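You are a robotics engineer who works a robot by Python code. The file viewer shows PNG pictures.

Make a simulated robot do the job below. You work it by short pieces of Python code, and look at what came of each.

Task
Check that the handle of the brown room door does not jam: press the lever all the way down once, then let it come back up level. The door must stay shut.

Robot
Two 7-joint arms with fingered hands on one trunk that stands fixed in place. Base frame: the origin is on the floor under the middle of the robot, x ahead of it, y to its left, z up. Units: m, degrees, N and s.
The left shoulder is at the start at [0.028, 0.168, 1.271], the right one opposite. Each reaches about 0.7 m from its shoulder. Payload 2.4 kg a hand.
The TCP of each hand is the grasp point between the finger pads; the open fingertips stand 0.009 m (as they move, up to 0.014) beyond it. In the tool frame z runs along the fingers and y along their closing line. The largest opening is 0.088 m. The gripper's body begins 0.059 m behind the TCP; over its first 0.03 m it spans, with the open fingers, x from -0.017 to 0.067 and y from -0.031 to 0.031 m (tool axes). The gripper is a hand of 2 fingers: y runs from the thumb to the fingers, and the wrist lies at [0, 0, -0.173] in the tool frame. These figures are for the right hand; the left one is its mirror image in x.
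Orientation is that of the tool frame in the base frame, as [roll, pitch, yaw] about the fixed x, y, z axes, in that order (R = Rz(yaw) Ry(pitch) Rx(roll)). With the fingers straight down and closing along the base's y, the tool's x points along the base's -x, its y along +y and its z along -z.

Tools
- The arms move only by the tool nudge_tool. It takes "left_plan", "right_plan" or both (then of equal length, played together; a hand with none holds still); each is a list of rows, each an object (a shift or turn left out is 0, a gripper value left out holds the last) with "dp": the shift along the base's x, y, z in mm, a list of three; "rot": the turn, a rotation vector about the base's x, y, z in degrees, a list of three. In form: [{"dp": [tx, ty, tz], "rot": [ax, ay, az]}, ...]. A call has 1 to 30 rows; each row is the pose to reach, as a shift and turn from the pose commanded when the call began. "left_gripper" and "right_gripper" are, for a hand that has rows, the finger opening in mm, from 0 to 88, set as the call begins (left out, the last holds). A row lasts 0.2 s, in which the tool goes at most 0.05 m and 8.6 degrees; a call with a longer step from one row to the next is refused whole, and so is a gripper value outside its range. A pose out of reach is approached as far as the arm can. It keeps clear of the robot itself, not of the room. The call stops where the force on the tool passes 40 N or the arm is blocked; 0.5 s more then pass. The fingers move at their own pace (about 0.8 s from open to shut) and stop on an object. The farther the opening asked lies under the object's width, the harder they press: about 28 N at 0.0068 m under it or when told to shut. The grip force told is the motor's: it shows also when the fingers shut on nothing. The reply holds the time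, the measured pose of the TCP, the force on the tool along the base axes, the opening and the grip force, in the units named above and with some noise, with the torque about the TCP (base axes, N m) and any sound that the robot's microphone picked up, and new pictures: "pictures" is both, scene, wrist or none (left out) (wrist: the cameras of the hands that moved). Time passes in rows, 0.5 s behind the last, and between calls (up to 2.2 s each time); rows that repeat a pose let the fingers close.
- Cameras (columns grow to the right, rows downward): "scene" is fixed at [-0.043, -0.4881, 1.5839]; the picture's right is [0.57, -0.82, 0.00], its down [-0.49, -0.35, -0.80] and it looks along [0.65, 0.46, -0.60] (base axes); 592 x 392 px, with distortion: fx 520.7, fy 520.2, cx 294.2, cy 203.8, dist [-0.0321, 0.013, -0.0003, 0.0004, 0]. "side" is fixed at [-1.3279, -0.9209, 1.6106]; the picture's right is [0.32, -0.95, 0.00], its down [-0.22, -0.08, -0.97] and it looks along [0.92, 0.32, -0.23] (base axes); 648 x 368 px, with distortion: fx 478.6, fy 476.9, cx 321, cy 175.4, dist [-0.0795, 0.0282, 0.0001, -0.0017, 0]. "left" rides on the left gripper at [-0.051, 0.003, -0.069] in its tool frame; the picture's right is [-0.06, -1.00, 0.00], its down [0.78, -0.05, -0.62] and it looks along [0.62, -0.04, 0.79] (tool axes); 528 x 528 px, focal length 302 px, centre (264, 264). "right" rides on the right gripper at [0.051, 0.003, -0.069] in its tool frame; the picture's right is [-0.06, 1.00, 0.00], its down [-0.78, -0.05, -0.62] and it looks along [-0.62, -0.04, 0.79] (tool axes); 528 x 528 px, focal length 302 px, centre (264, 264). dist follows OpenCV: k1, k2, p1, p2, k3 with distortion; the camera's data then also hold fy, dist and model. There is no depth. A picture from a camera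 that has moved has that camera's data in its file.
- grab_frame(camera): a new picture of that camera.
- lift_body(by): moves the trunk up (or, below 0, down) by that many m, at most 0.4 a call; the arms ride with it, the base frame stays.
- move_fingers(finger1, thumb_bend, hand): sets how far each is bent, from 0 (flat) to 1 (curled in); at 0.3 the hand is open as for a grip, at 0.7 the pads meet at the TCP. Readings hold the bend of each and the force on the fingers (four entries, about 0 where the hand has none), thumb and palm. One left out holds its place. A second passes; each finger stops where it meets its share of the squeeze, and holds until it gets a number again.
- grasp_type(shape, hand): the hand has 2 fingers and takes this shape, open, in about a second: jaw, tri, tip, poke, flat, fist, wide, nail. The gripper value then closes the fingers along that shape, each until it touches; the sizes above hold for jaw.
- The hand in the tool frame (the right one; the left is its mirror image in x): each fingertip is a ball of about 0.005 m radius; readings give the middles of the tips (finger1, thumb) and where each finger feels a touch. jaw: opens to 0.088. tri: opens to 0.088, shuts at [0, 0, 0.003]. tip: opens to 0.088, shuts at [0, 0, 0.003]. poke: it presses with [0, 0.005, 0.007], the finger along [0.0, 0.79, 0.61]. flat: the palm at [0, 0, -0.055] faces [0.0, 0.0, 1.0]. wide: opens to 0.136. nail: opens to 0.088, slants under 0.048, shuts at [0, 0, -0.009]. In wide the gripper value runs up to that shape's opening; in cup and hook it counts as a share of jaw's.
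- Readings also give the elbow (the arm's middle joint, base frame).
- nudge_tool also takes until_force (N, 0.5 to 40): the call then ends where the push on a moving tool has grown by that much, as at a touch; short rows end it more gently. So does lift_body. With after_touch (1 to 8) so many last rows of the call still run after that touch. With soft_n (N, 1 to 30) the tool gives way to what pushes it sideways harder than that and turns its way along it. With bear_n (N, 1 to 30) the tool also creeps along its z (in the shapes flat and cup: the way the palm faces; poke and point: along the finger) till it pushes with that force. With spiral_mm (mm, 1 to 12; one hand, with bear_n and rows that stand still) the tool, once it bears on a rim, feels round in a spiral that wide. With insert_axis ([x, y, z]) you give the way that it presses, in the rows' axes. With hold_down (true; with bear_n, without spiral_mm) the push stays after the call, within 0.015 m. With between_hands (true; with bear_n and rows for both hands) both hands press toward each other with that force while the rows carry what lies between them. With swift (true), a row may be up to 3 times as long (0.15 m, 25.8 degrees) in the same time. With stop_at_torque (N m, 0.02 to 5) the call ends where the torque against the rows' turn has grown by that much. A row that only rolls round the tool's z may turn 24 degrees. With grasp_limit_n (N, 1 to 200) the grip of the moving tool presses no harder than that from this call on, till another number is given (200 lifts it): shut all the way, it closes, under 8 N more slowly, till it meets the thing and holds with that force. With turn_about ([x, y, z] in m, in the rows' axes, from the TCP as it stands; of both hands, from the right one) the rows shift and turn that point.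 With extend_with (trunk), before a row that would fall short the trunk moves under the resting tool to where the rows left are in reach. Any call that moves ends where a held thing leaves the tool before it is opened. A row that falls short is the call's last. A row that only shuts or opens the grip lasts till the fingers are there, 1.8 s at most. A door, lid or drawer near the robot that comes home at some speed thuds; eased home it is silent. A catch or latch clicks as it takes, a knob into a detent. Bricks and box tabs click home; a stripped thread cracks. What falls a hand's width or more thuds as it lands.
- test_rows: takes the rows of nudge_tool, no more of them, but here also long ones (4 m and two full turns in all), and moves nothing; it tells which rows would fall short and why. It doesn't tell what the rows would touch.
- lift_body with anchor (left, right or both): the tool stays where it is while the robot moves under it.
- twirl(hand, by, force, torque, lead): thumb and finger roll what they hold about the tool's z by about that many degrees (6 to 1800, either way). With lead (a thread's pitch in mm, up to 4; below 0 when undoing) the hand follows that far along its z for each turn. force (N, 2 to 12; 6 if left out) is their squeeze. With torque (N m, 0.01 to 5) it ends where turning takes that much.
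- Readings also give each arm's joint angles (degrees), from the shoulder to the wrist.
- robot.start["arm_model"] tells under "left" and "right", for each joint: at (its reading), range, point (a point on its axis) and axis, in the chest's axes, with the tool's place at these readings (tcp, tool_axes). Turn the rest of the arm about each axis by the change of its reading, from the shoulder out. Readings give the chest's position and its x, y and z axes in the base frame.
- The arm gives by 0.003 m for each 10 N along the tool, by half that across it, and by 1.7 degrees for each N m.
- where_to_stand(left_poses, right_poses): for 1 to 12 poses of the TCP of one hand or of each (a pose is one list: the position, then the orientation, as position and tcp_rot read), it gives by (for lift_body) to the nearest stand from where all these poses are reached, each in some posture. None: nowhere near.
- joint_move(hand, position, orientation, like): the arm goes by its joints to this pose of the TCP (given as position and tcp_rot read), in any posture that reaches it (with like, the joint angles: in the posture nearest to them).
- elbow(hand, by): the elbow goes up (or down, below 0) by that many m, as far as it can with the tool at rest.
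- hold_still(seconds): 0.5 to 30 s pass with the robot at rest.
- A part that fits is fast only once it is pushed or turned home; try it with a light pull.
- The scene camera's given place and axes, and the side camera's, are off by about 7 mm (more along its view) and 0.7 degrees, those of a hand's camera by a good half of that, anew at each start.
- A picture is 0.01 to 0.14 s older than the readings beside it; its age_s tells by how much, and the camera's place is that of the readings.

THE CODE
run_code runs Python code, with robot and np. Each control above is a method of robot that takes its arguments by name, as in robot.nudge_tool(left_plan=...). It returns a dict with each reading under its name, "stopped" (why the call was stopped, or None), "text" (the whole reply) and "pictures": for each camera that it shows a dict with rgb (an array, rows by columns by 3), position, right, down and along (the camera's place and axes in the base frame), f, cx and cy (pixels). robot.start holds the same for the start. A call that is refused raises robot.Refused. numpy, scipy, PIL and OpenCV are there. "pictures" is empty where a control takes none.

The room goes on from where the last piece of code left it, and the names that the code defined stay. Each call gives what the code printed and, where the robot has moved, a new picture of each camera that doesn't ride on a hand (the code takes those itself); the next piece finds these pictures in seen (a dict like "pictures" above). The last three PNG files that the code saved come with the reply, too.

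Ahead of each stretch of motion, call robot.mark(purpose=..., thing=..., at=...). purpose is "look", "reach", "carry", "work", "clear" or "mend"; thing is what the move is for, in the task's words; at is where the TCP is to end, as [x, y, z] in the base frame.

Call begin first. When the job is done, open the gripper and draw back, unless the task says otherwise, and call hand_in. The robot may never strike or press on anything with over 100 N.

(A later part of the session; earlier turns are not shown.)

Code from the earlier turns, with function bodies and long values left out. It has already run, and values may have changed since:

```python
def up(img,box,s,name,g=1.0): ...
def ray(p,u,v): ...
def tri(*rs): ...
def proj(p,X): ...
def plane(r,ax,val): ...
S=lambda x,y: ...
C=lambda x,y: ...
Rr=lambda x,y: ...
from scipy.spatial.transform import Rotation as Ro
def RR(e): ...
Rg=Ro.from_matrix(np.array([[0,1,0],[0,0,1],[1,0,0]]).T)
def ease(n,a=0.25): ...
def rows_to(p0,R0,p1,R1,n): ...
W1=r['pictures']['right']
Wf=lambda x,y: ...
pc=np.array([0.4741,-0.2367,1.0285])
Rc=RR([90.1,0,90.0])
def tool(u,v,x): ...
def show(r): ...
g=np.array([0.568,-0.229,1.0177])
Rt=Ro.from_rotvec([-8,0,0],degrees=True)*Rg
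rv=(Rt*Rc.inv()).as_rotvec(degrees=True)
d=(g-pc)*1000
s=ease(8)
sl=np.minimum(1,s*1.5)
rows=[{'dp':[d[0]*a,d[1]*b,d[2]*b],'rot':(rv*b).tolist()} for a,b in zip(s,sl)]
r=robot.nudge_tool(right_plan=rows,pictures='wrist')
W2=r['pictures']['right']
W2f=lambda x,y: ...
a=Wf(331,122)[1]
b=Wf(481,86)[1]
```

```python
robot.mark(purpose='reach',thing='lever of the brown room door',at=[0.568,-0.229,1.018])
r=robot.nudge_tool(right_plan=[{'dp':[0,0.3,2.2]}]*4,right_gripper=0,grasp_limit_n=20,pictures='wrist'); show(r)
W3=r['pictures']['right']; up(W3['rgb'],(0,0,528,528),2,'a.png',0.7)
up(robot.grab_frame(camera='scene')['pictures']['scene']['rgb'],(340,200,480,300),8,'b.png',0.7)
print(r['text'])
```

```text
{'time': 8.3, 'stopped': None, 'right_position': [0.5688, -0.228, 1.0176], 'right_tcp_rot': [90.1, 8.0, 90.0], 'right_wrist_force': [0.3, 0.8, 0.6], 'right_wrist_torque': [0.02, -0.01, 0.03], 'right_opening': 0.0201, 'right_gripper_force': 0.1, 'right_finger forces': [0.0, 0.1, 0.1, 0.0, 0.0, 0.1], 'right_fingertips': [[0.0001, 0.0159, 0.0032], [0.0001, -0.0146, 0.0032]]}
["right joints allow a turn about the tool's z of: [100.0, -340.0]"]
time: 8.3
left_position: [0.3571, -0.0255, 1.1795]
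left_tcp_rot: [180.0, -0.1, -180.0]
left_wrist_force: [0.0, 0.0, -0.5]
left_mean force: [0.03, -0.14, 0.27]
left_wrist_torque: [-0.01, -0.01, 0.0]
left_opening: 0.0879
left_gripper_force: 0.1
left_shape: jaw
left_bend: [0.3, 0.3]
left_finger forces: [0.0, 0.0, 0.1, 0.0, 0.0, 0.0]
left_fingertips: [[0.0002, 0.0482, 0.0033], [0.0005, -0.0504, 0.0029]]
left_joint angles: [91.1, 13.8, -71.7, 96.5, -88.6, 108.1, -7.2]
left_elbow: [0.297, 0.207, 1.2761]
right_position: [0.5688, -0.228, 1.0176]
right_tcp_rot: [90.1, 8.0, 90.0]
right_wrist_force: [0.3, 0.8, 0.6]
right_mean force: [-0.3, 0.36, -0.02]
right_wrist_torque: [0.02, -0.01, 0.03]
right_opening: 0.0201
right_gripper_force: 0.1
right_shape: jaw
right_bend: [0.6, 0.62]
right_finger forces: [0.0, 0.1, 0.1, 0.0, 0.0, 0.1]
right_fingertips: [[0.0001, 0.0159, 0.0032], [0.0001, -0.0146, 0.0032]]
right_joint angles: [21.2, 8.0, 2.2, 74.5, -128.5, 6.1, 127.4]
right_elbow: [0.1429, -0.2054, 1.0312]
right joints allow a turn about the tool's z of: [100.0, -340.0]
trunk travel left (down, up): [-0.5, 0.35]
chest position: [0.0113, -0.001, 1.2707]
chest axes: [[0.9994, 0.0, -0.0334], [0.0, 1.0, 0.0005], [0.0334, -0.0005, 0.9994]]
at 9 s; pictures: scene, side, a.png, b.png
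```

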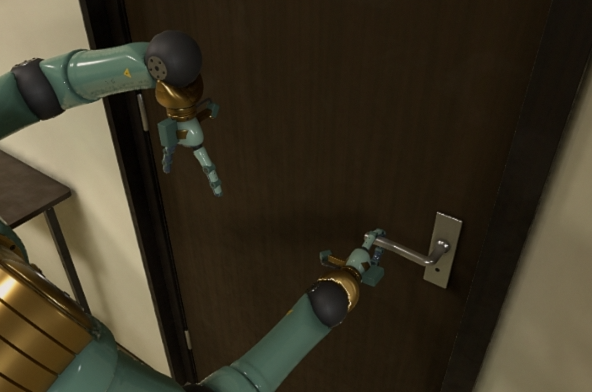

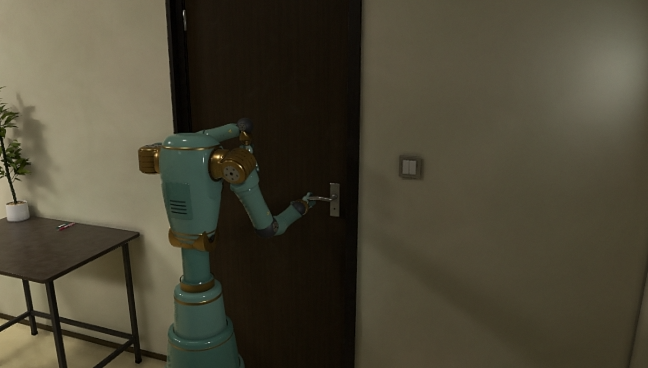

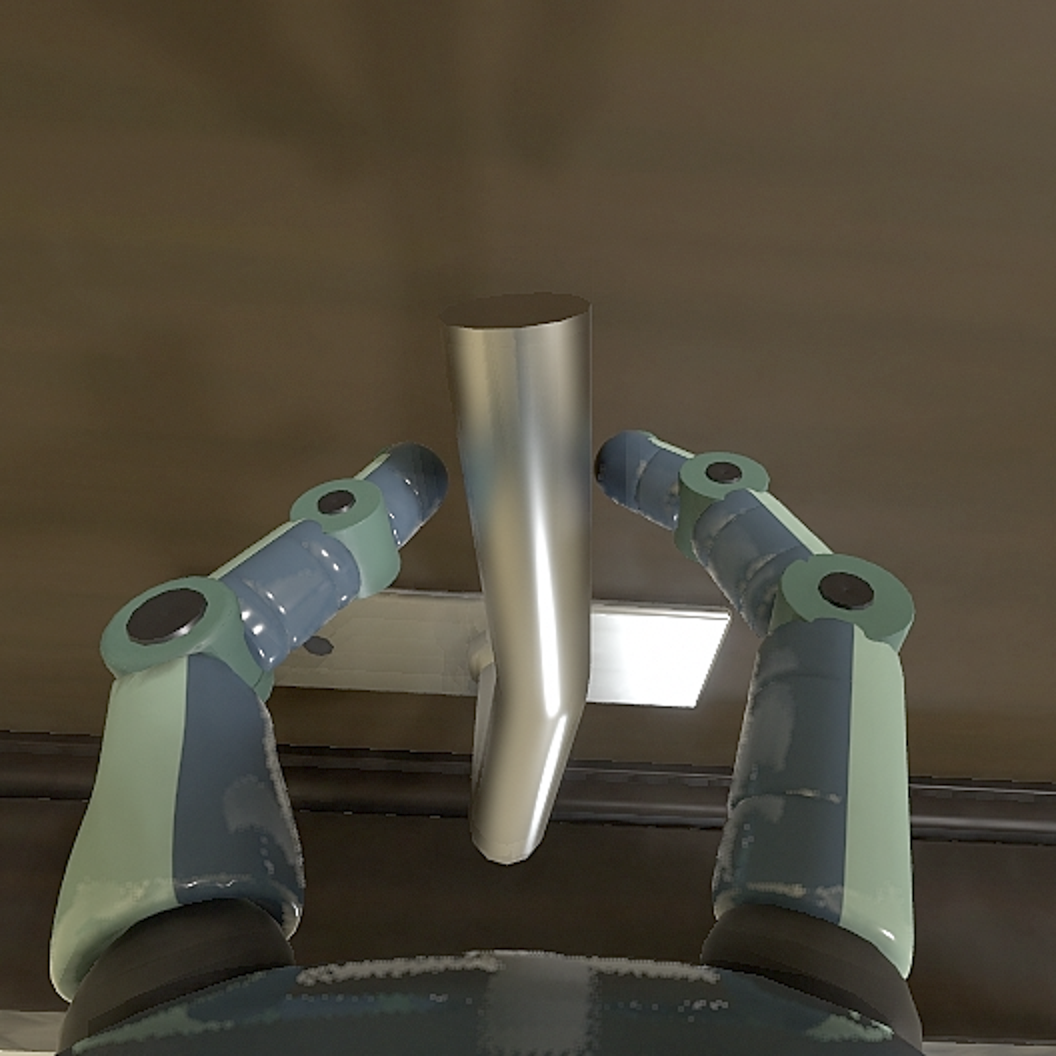

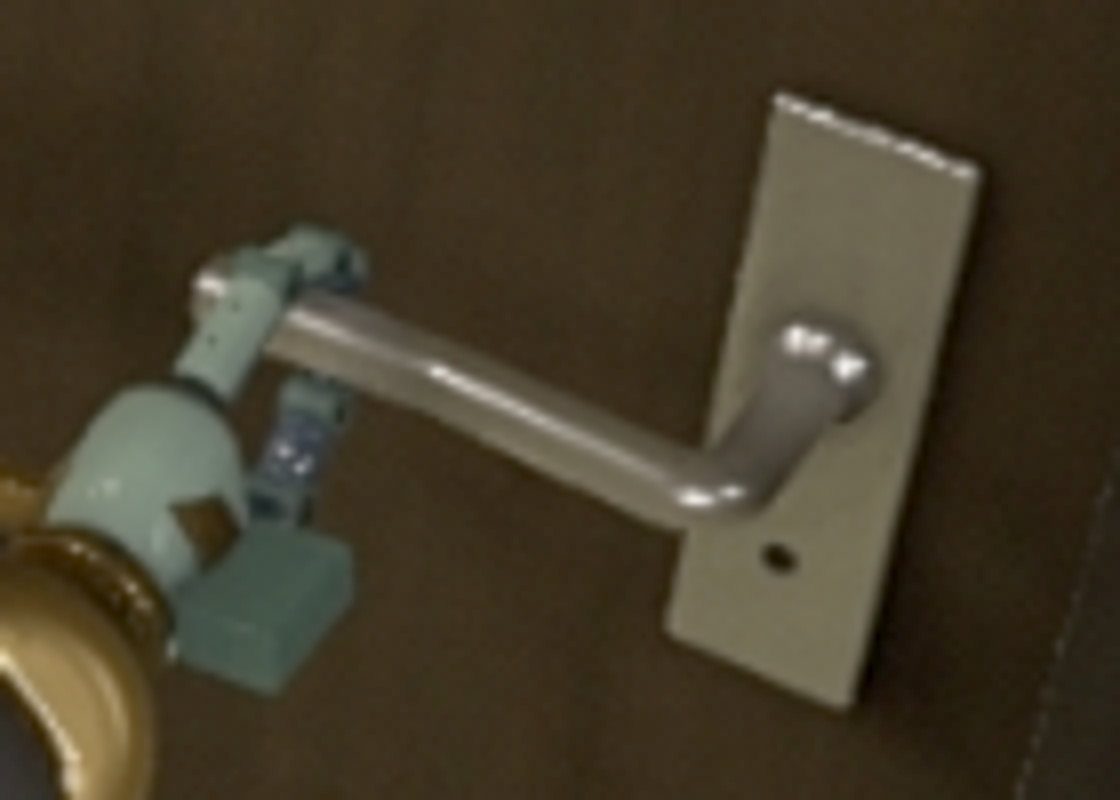

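```python
r=robot.hold_still(seconds=0.5); print(r['text'])
W3=robot.grab_frame(camera='right')['pictures']['right']; up(W3['rgb'],(0,0,528,528),2,'a.png',0.7)
up(robot.grab_frame(camera='scene')['pictures']['scene']['rgb'],(340,200,480,300),8,'b.png',0.7)
```

```text
time: 9.3
left_position: [0.3581, -0.0262, 1.1791]
left_tcp_rot: [180.0, -0.2, -180.0]
left_wrist_force: [0.1, -0.7, -0.3]
left_mean force: [-0.21, 0.01, -0.09]
left_wrist_torque: [-0.02, -0.02, 0.0]
left_opening: 0.0879
left_gripper_force: 0.0
left_shape: jaw
left_bend: [0.3, 0.3]
left_finger forces: [0.0, 0.1, 0.0, 0.1, 0.0, 0.0]
left_fingertips: [[0.0002, 0.0482, 0.0033], [0.0005, -0.0504, 0.0029]]
left_joint angles: [91.1, 13.8, -71.7, 96.6, -88.6, 108.2, -7.1]
left_elbow: [0.297, 0.207, 1.2761]
right_position: [0.5711, -0.228, 1.0178]
right_tcp_rot: [90.2, 8.0, 90.0]
right_wrist_force: [7.0, -1.5, 0.4]
right_mean force: [1.76, -0.19, 0.13]
right_wrist_torque: [0.0, 0.03, 0.01]
right_opening: 0.0028
right_gripper_force: 20.4
right_shape: jaw
right_bend: [0.71, 0.73]
right_finger forces: [11.0, 0.1, 0.0, 0.0, 10.6, 0.0]
right_fingertips: [[0.001, 0.005, 0.002], [0.0002, -0.0031, 0.0019]]
right_touch: [[0.0005, 0.0056, -0.0019], [0.0009, -0.003, -0.0041]]
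right_joint angles: [21.4, 8.1, 2.1, 74.2, -128.4, 6.0, 127.4]
right_elbow: [0.1449, -0.2091, 1.0277]
trunk travel left (down, up): [-0.5, 0.35]
chest position: [0.0136, -0.0008, 1.2713]
chest axes: [[0.9994, 0.0001, -0.0344], [-0.0001, 1.0, 0.0006], [0.0344, -0.0006, 0.9994]]
at 9 s; pictures: scene, side, a.png, b.png
```

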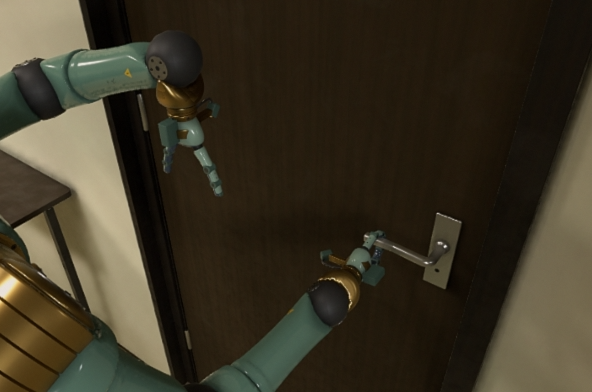

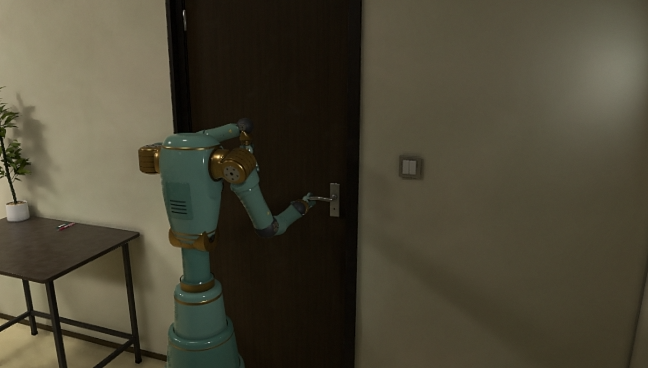

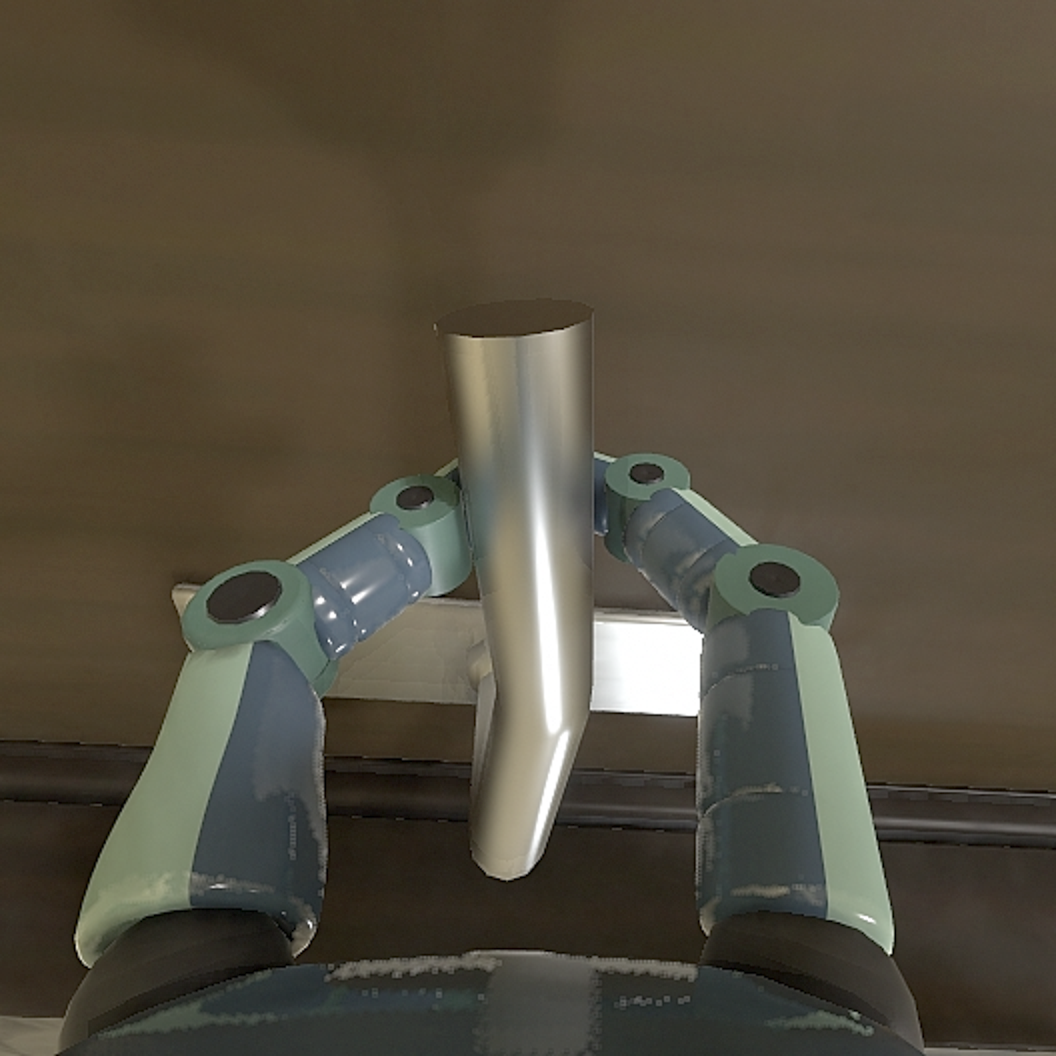

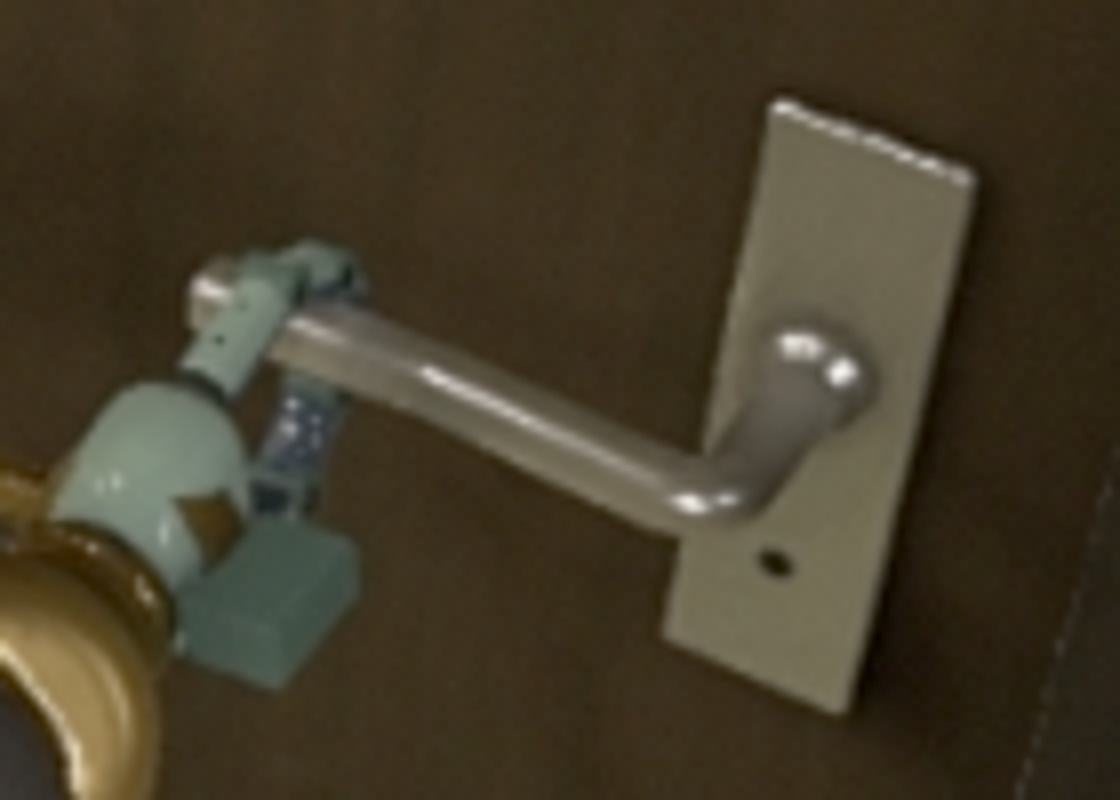

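```python
ty=Rt.apply([0,1,0])
d=np.array([9.5,0,0])-ty*23
rows=[{'dp':[d[0]*a,d[1]*b,d[2]*b]} for a,b in zip([.15,.3,.5,.7,.9,1,1],[0,0,.1,.35,.65,.9,1])]
robot.mark(purpose='mend',thing='lever of the brown room door',at=(np.array([0.5685,-0.228,1.018])+d/1000).tolist())
r=robot.nudge_tool(right_plan=rows,right_gripper=80,grasp_limit_n=200,pictures='wrist'); show(r)
W4=robot.grab_frame(camera='right')['pictures']['right']; up(W4['rgb'],(0,0,528,528),2,'a.png',0.7)
up(robot.grab_frame(camera='scene')['pictures']['scene']['rgb'],(340,200,480,300),8,'b.png',0.7)
```

```text
{'time': 11.9, 'stopped': None, 'right_position': [0.5781, -0.2344, 0.996], 'right_tcp_rot': [90.2, 8.0, 90.0], 'right_wrist_force': [0.2, 0.3, -0.1], 'right_wrist_torque': [-0.03, 0.02, -0.03], 'right_opening': 0.0791, 'right_gripper_force': 0.1, 'right_finger forces': [0.1, 0.0, 0.1, 0.0, 0.0, 0.1], 'right_fingertips': [[-0.0002, 0.0455, 0.0027], [0.0004, -0.0461, 0.0027]]}
["right joints allow a turn about the tool's z of: [50.0, -340.0]"]
at 12 s; pictures: scene, side, a.png, b.png
```

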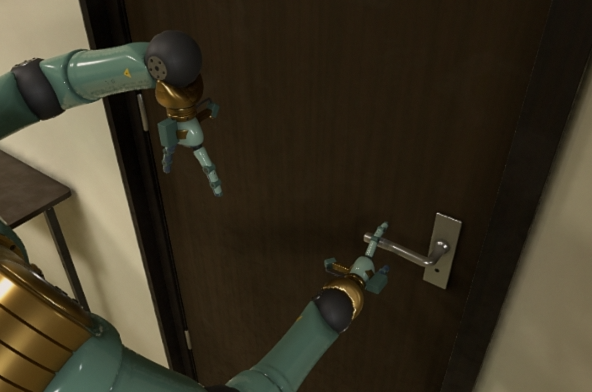

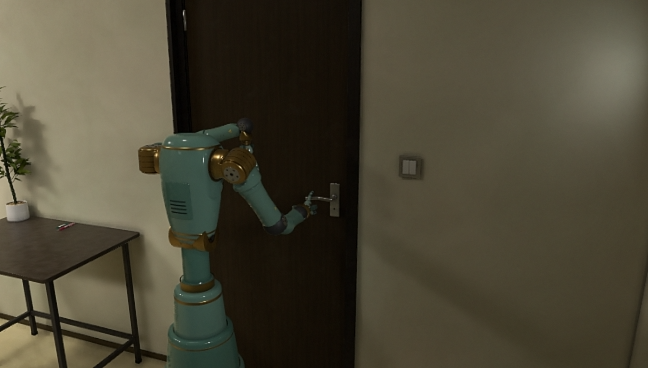

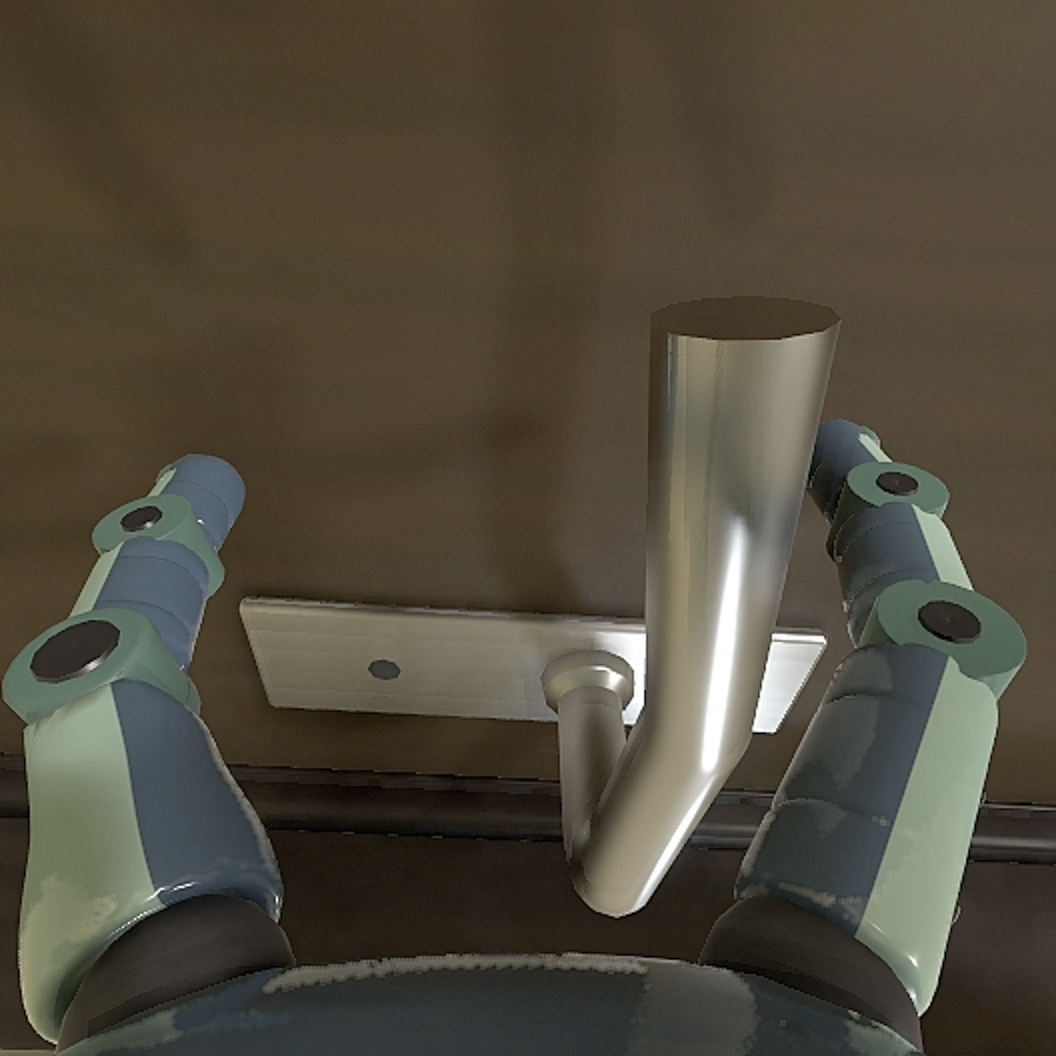

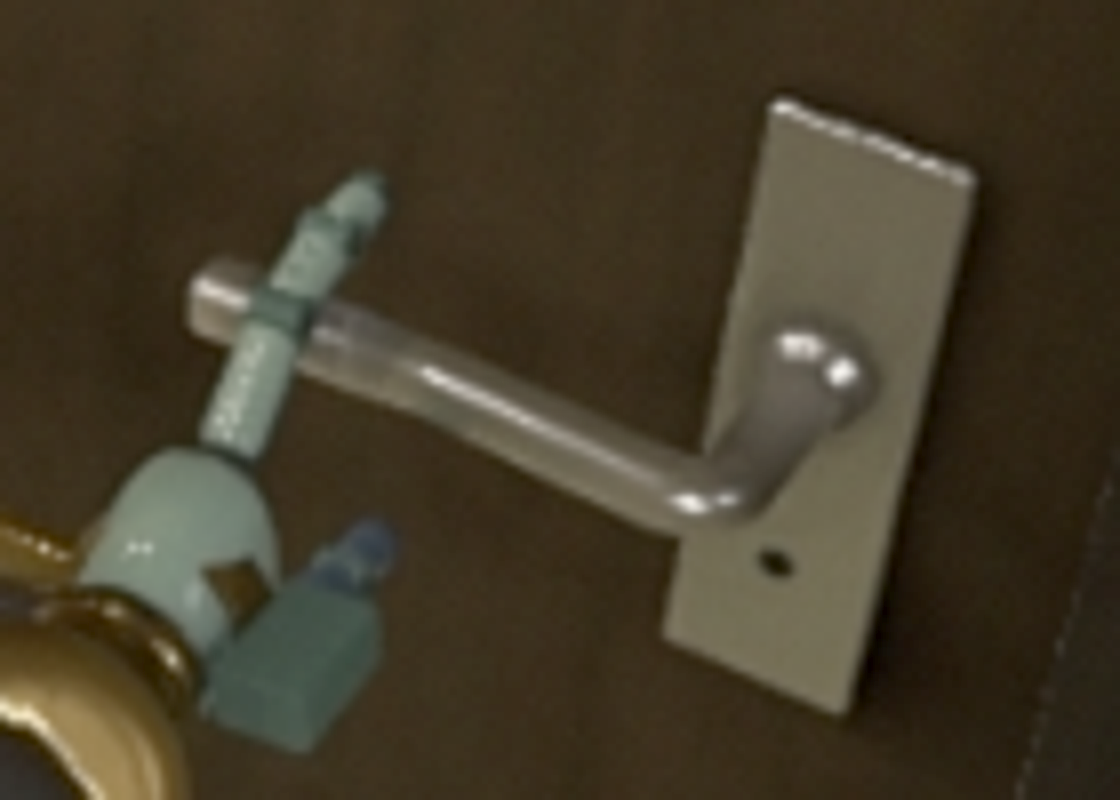

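```python
W4f=lambda x,y:ray(W4,x/2-.5,y/2-.5)
print('base',plane(W4f(588,682),0,0.611),'key',plane(W4f(384,670),0,0.612))
piv=np.array([0.563,-0.3135,1.0185])
pA=np.array([0.578,-0.2325,0.9955]); pC=pA-ty*0.008
def pose(th,dx):
    Q=Ro.from_rotvec([-th,0,0],degrees=True)
    return piv+Q.apply(pC-piv)+np.array([dx,0,0])
def row(th,dx,pb,thb): return {'dp':((pose(th,dx)-pb)*1000).tolist(),'rot':[-(th-thb),0,0]}
rows=[{'dp':(-ty*4).tolist()},{'dp':(-ty*8).tolist()}]+[row(t,min(0.003,t*0.0003),pA,0) for t in np.arange(2.75,22.1,2.75)]
robot.mark(purpose='work',thing='lever of the brown room door',at=pose(22,0.003).tolist())
r=robot.nudge_tool(right_plan=rows,until_force=25); show(r); print(r.get('right_touch'),pose(22,0.003))
W5=robot.grab_frame(camera='right')['pictures']['right']; up(W5['rgb'],(0,0,528,528),2,'a.png',0.7)
up(robot.grab_frame(camera='scene')['pictures']['scene']['rgb'],(340,200,480,320),8,'b.png',0.7)
```

```text
base [ 0.611  -0.3135  1.0178] key [ 0.612  -0.3141  0.963 ]
{'time': 14.4, 'stopped': None, 'right_position': [0.5797, -0.2506, 0.9618], 'right_tcp_rot': [89.9, 29.9, 90.2], 'right_wrist_force': [-2.9, 1.0, 2.0], 'right_wrist_torque': [-0.04, -0.04, 0.03], 'right_opening': 0.0798, 'right_gripper_force': 0.0, 'right_finger forces': [3.5, 0.0, 0.0, 0.0, 0.0, 0.0], 'right_fingertips': [[-0.0002, 0.0454, 0.0036], [0.0004, -0.0461, 0.0027]]}
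["right joints allow a turn about the tool's z of: [40.0, -320.0]"]
[[-0.0003, 0.041, -0.0199], None] [ 0.581      -0.25101406  0.95990343]
at 14 s; pictures: scene, side, a.png, b.png
```

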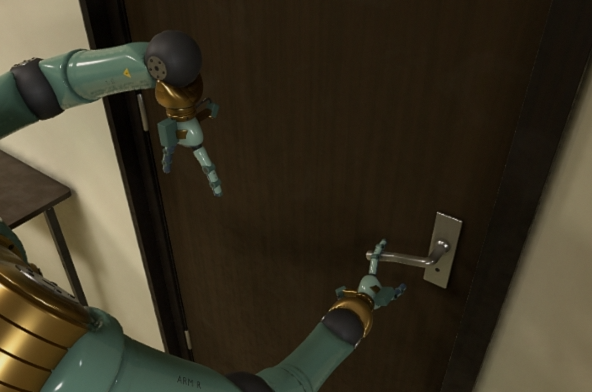

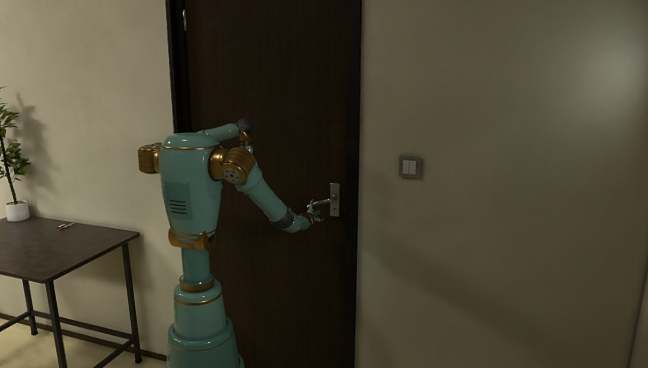

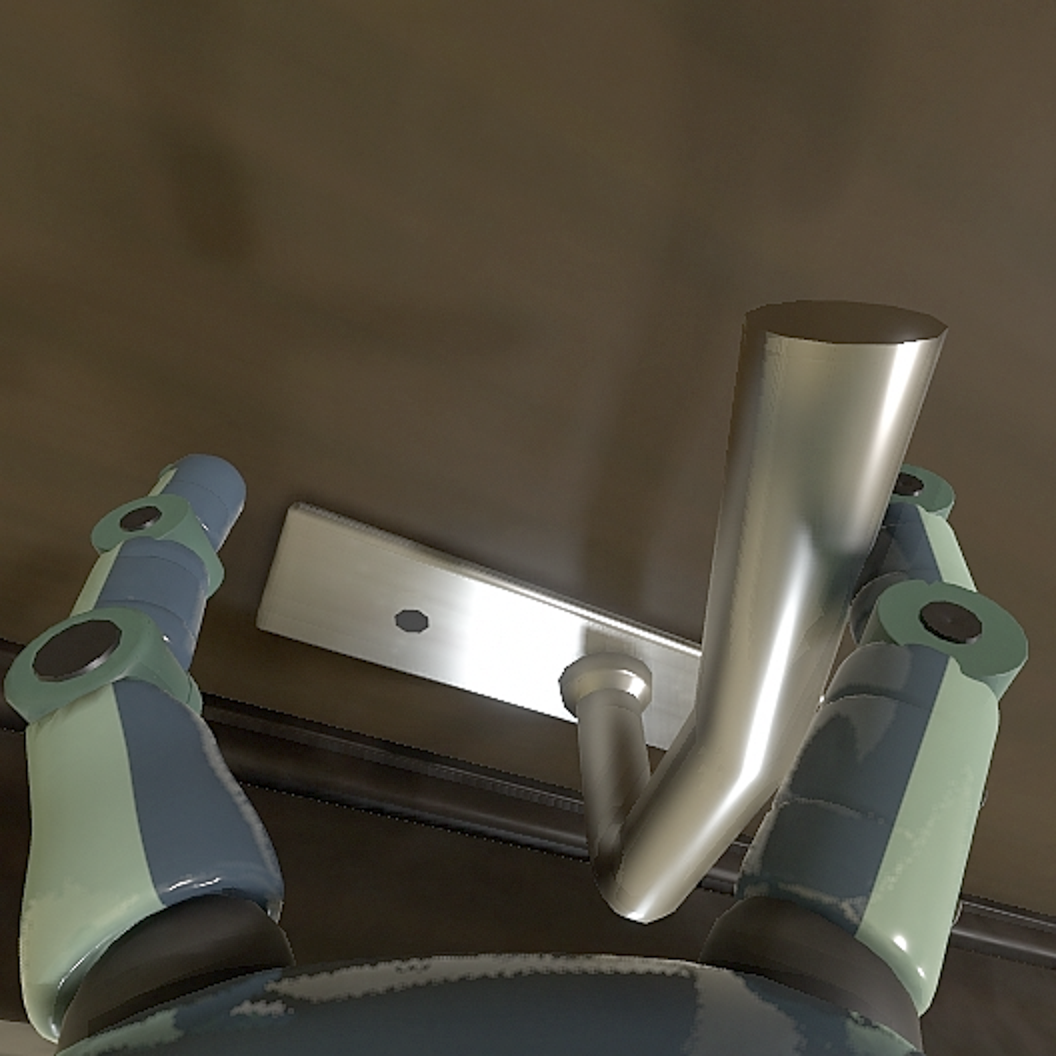

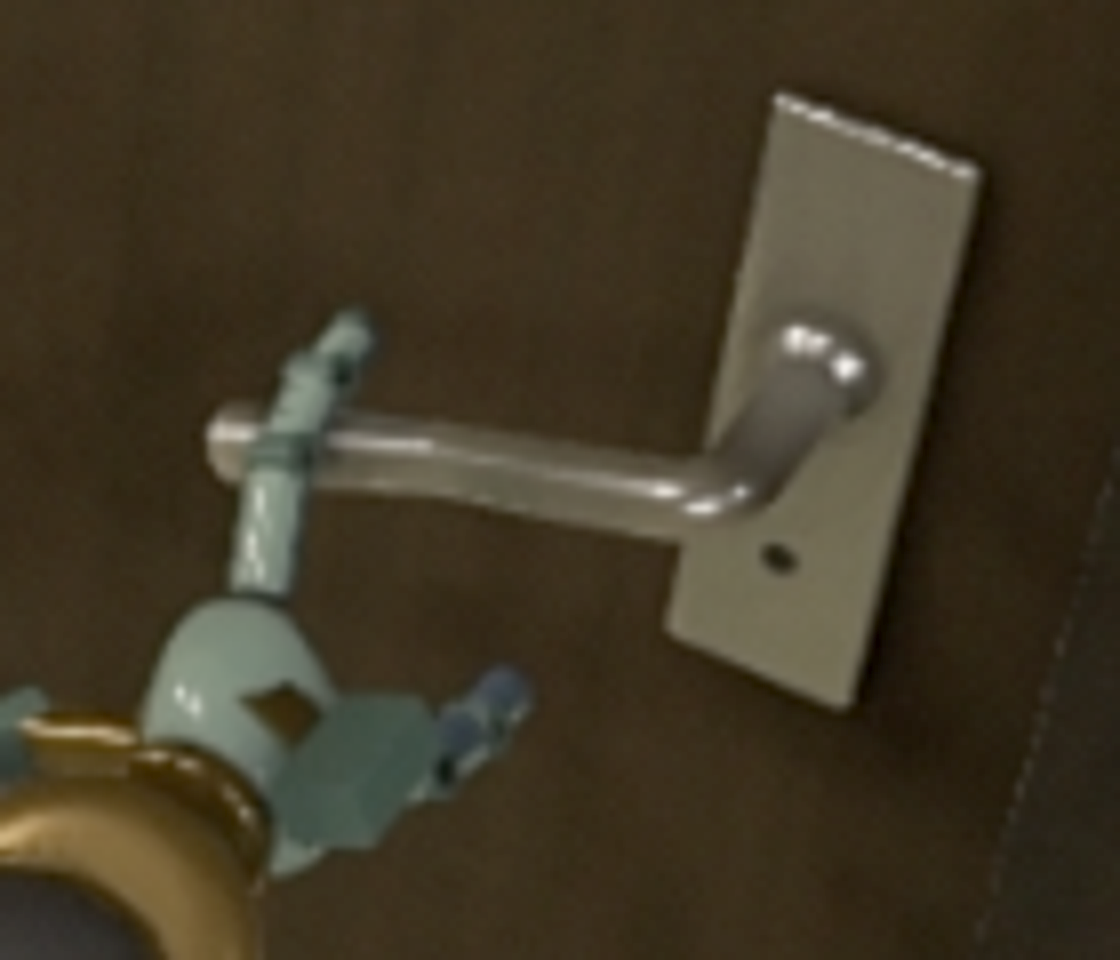

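```python
pB=pose(22,0.003)
rows=[row(t,0.003,pB,22) for t in np.arange(24,66.1,2)]
print(robot.test_rows(right_plan=rows)['text'])
robot.mark(purpose='work',thing='lever of the brown room door',at=pose(45,0.003).tolist())
r=robot.nudge_tool(right_plan=rows,until_force=8); show(r); print(r.get('right_touch'))
W6=robot.grab_frame(camera='right')['pictures']['right']; up(W6['rgb'],(0,0,528,528),2,'a.png',0.7)
S6=robot.grab_frame(camera='scene')['pictures']['scene'];up(S6['rgb'],(340,200,480,320),8,'b.png',0.7)
```

```text
every row is in reach
right fingertips at the last pose, as now bent (base frame): [[0.584, -0.265, 0.946], [0.584, -0.354, 0.921]]
{'time': 17.9, 'stopped': "stopped in row 15 (right hand): the force on the tool changed by as much as was asked; the commanded pose now lies on the row's line, as far along as the tool got", 'right_position': [0.5819, -0.2792, 0.9424], 'right_tcp_rot': [89.7, 56.2, 90.0], 'right_wrist_force': [-4.6, 6.6, 6.9], 'right_wrist_torque': [0.11, 0.05, 0.0], 'right_opening': 0.0799, 'right_gripper_force': 0.0, 'right_finger forces': [10.3, 0.0, 0.0, 0.1, 0.1, 0.0], 'right_fingertips': [[0.0002, 0.048, 0.002], [0.0004, -0.0461, 0.0027]]}
["right joints allow a turn about the tool's z of: [50.0, -300.0]", "stopped in row 15 (right hand): the force on the tool changed by as much as was asked; the commanded pose now lies on the row's line, as far along as the tool got"]
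[[0.0, 0.0419, -0.0209], None]
at 18 s; pictures: scene, side, a.png, b.png
```

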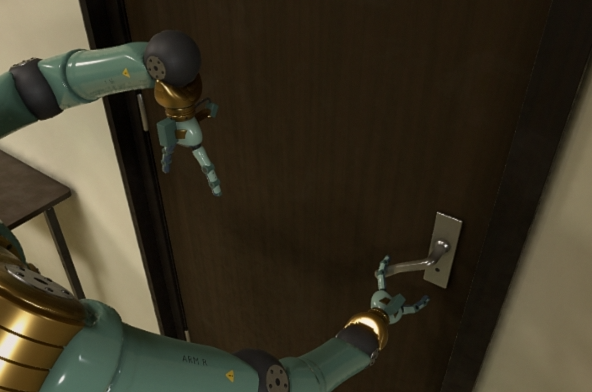

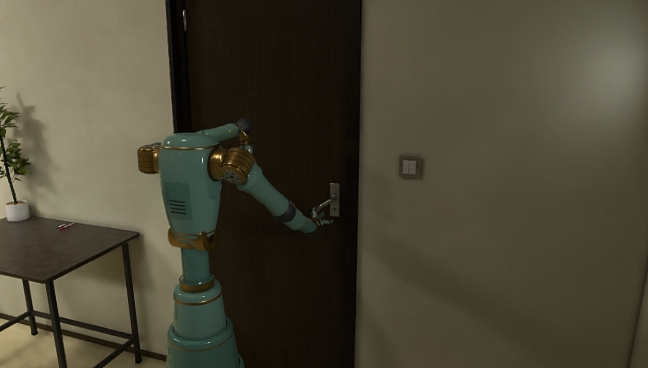

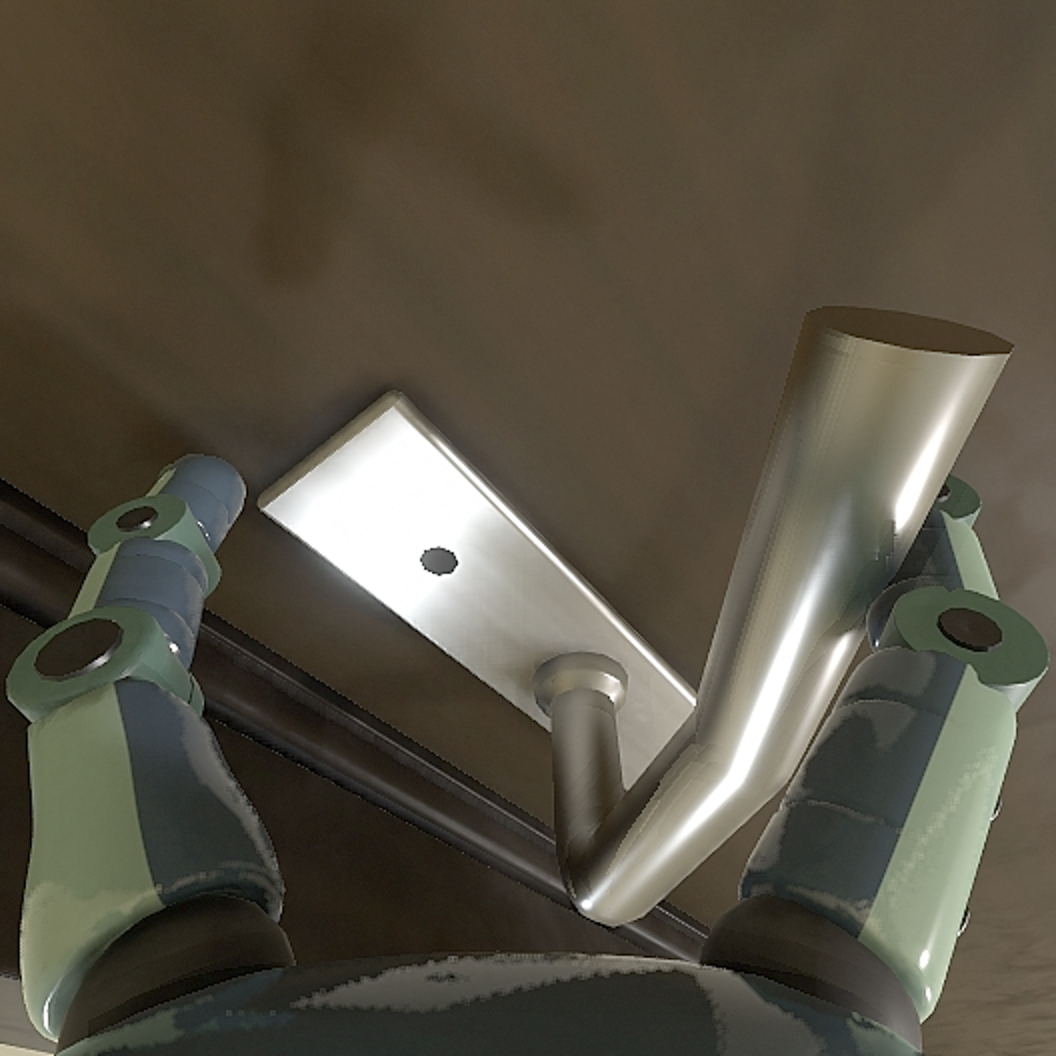

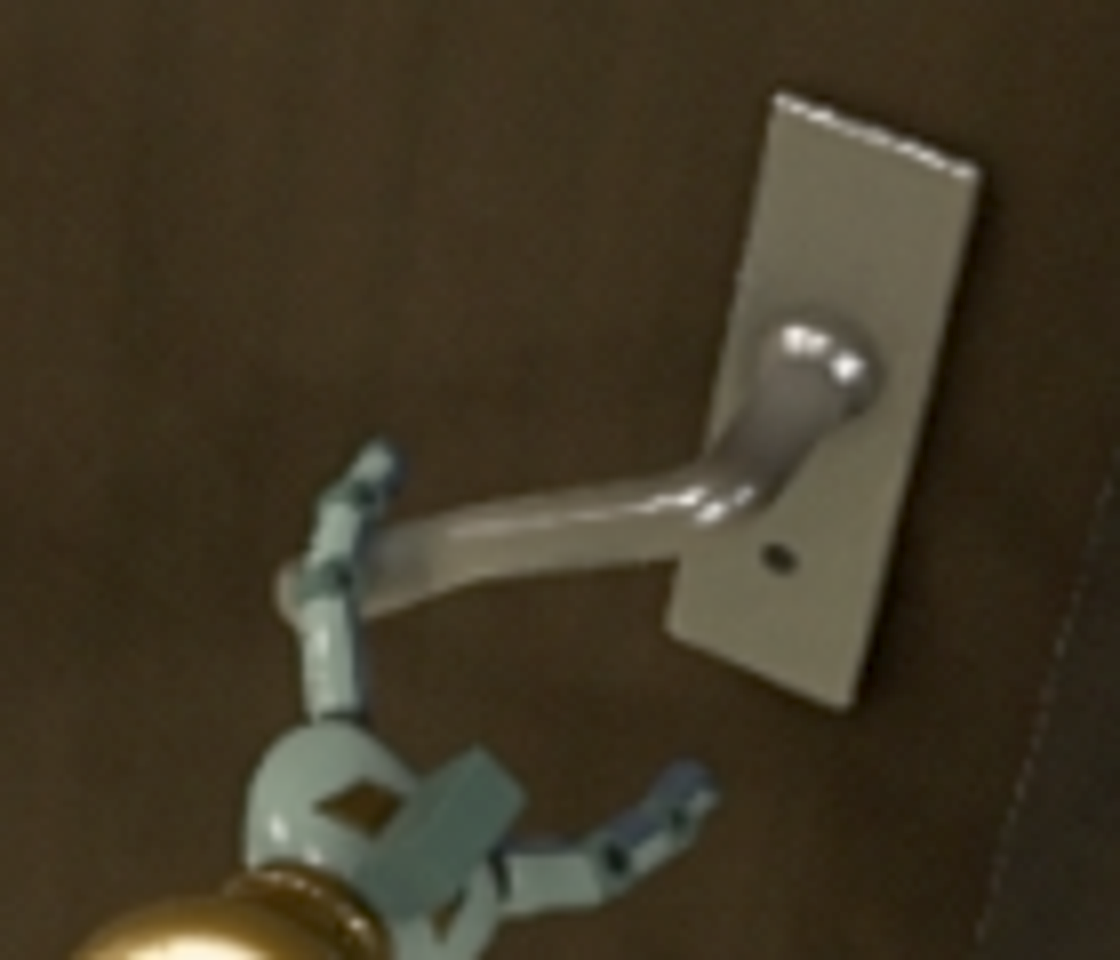

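```python
th0=48.5; pD=pose(th0,0.003)
robot.mark(purpose='work',thing='lever of the brown room door',at=pose(th0+3,0.003).tolist())
r=robot.nudge_tool(right_plan=[row(th0+t,0.003,pD,th0) for t in (1,2,3)],until_force=8); show(r); print(r.get('right_touch'))
W7=robot.grab_frame(camera='right')['pictures']['right']; up(W7['rgb'],(0,0,528,528),2,'a.png',0.7)
S7=robot.grab_frame(camera='scene')['pictures']['scene'];up(S7['rgb'],(340,200,480,320),8,'b.png',0.7)
def edge(img,cols,lo,hi):
    gI=img.astype(float).mean(2); out=[]
    for c in cols:
        w=np.clip(gI[lo:hi,c]-np.median(gI[lo-8:lo,c])-8,0,25); out.append(round(float((w*np.arange(lo,hi)).sum()/w.sum()),2))
    return out
for S_ in (S6,S7): print(edge(S_['rgb'],range(392,420,4),255,282))
```

```text
{'time': 19.0, 'stopped': None, 'right_position': [0.582, -0.2795, 0.945], 'right_tcp_rot': [89.3, 58.8, 89.8], 'right_wrist_force': [-6.4, 11.2, 12.7], 'right_wrist_torque': [0.2, 0.16, 0.07], 'right_opening': 0.0805, 'right_gripper_force': 0.1, 'right_finger forces': [17.2, 0.0, 0.0, 0.1, 0.0, 0.0], 'right_fingertips': [[0.0002, 0.0486, 0.0019], [0.0004, -0.0461, 0.0027]]}
["right joints allow a turn about the tool's z of: [50.0, -300.0]"]
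[[-0.0003, 0.0427, -0.0202], None]
[269.6, 268.39, 267.2, 266.68, 266.21, 265.59, 265.11]
[269.55, 268.38, 267.21, 266.72, 266.23, 265.59, 265.05]
at 19 s; pictures: scene, side, a.png, b.png
```

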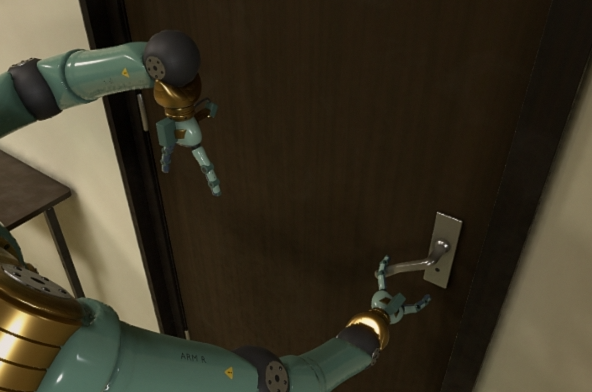

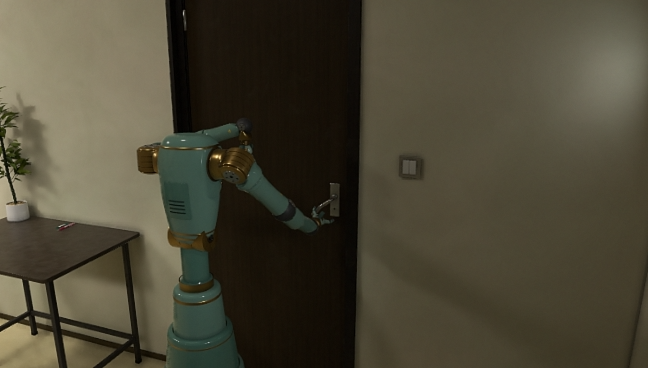

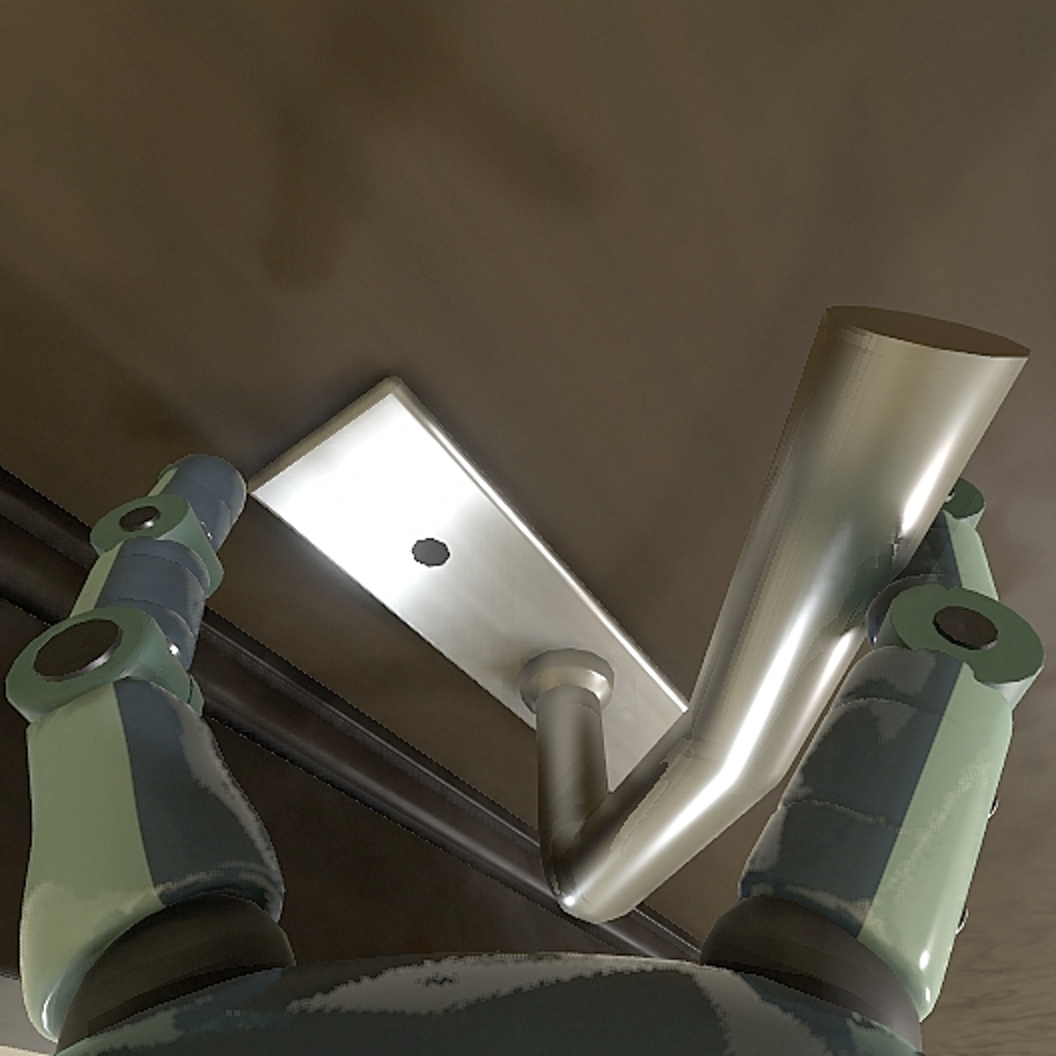

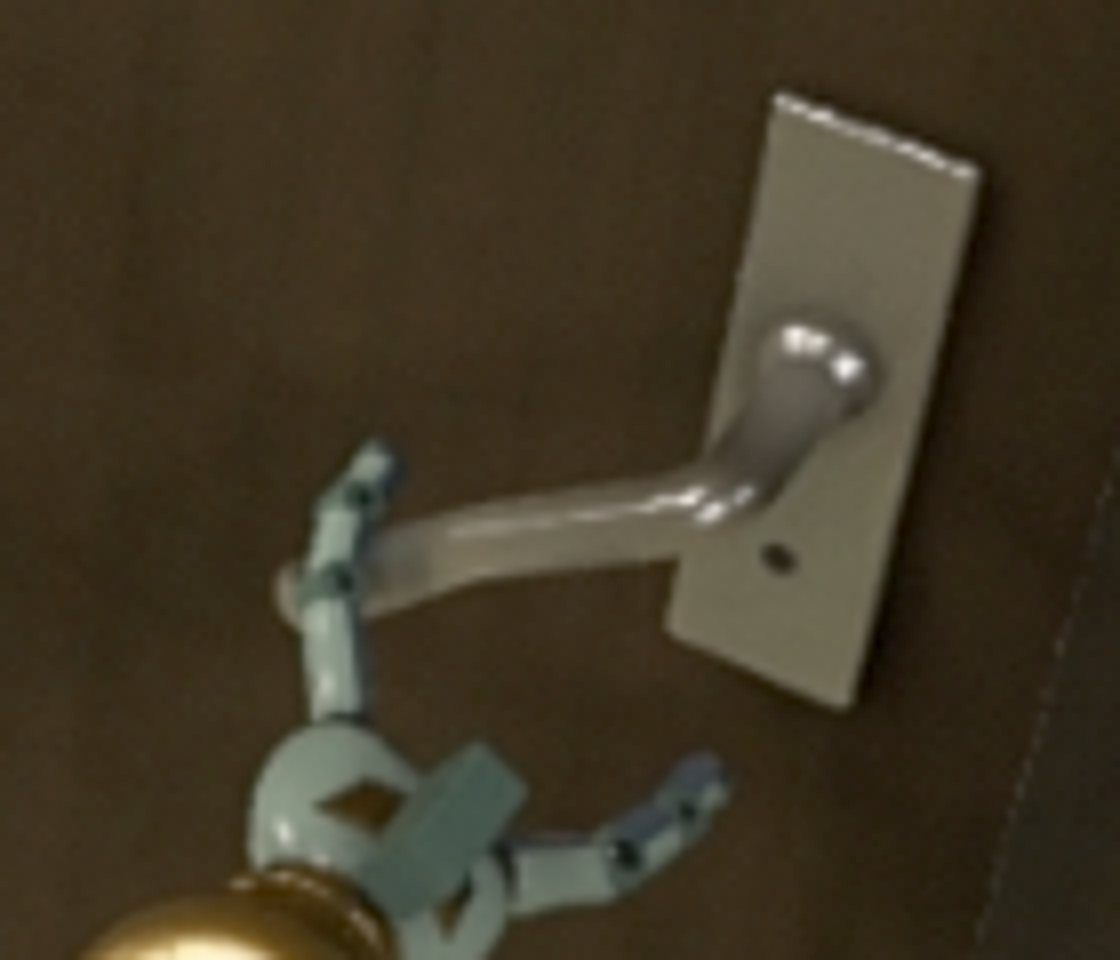

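```python
thE=th0+3; pE=pose(thE,0.003)
rows=[row(thE*(1-s_),0.003+0.001*min(1,2*s_),pE,thE) for s_ in ease(14,0.15)]
pF=pose(0,0.004)+ty*0.012
rows+=[{'dp':((pose(0,0.004)+ty*k-pE)*1000).tolist(),'rot':[thE,0,0]} for k in (0.003,0.007,0.012)]
robot.mark(purpose='work',thing='lever of the brown room door',at=pF.tolist())
r=robot.nudge_tool(right_plan=rows); show(r); print(r.get('right_touch'))
W8=robot.grab_frame(camera='right')['pictures']['right']; up(W8['rgb'],(0,0,528,528),2,'a.png',0.7)
S8=robot.grab_frame(camera='scene')['pictures']['scene'];up(S8['rgb'],(340,200,480,300),8,'b.png',0.7)
```

```text
{'time': 22.8, 'stopped': None, 'right_position': [0.5818, -0.2299, 1.0024], 'right_tcp_rot': [90.1, 7.6, 90.1], 'right_wrist_force': [0.0, 0.1, 0.2], 'right_wrist_torque': [-0.05, 0.03, -0.02], 'right_opening': 0.0804, 'right_gripper_force': 0.0, 'right_finger forces': [0.1, 0.0, 0.0, 0.0, 0.0, 0.1], 'right_fingertips': [[-0.0003, 0.0452, 0.0043], [0.0004, -0.0461, 0.0027]]}
["right joints allow a turn about the tool's z of: [50.0, -340.0]", 'heard: thud']
None
at 23 s; pictures: scene, side, a.png, b.png
```

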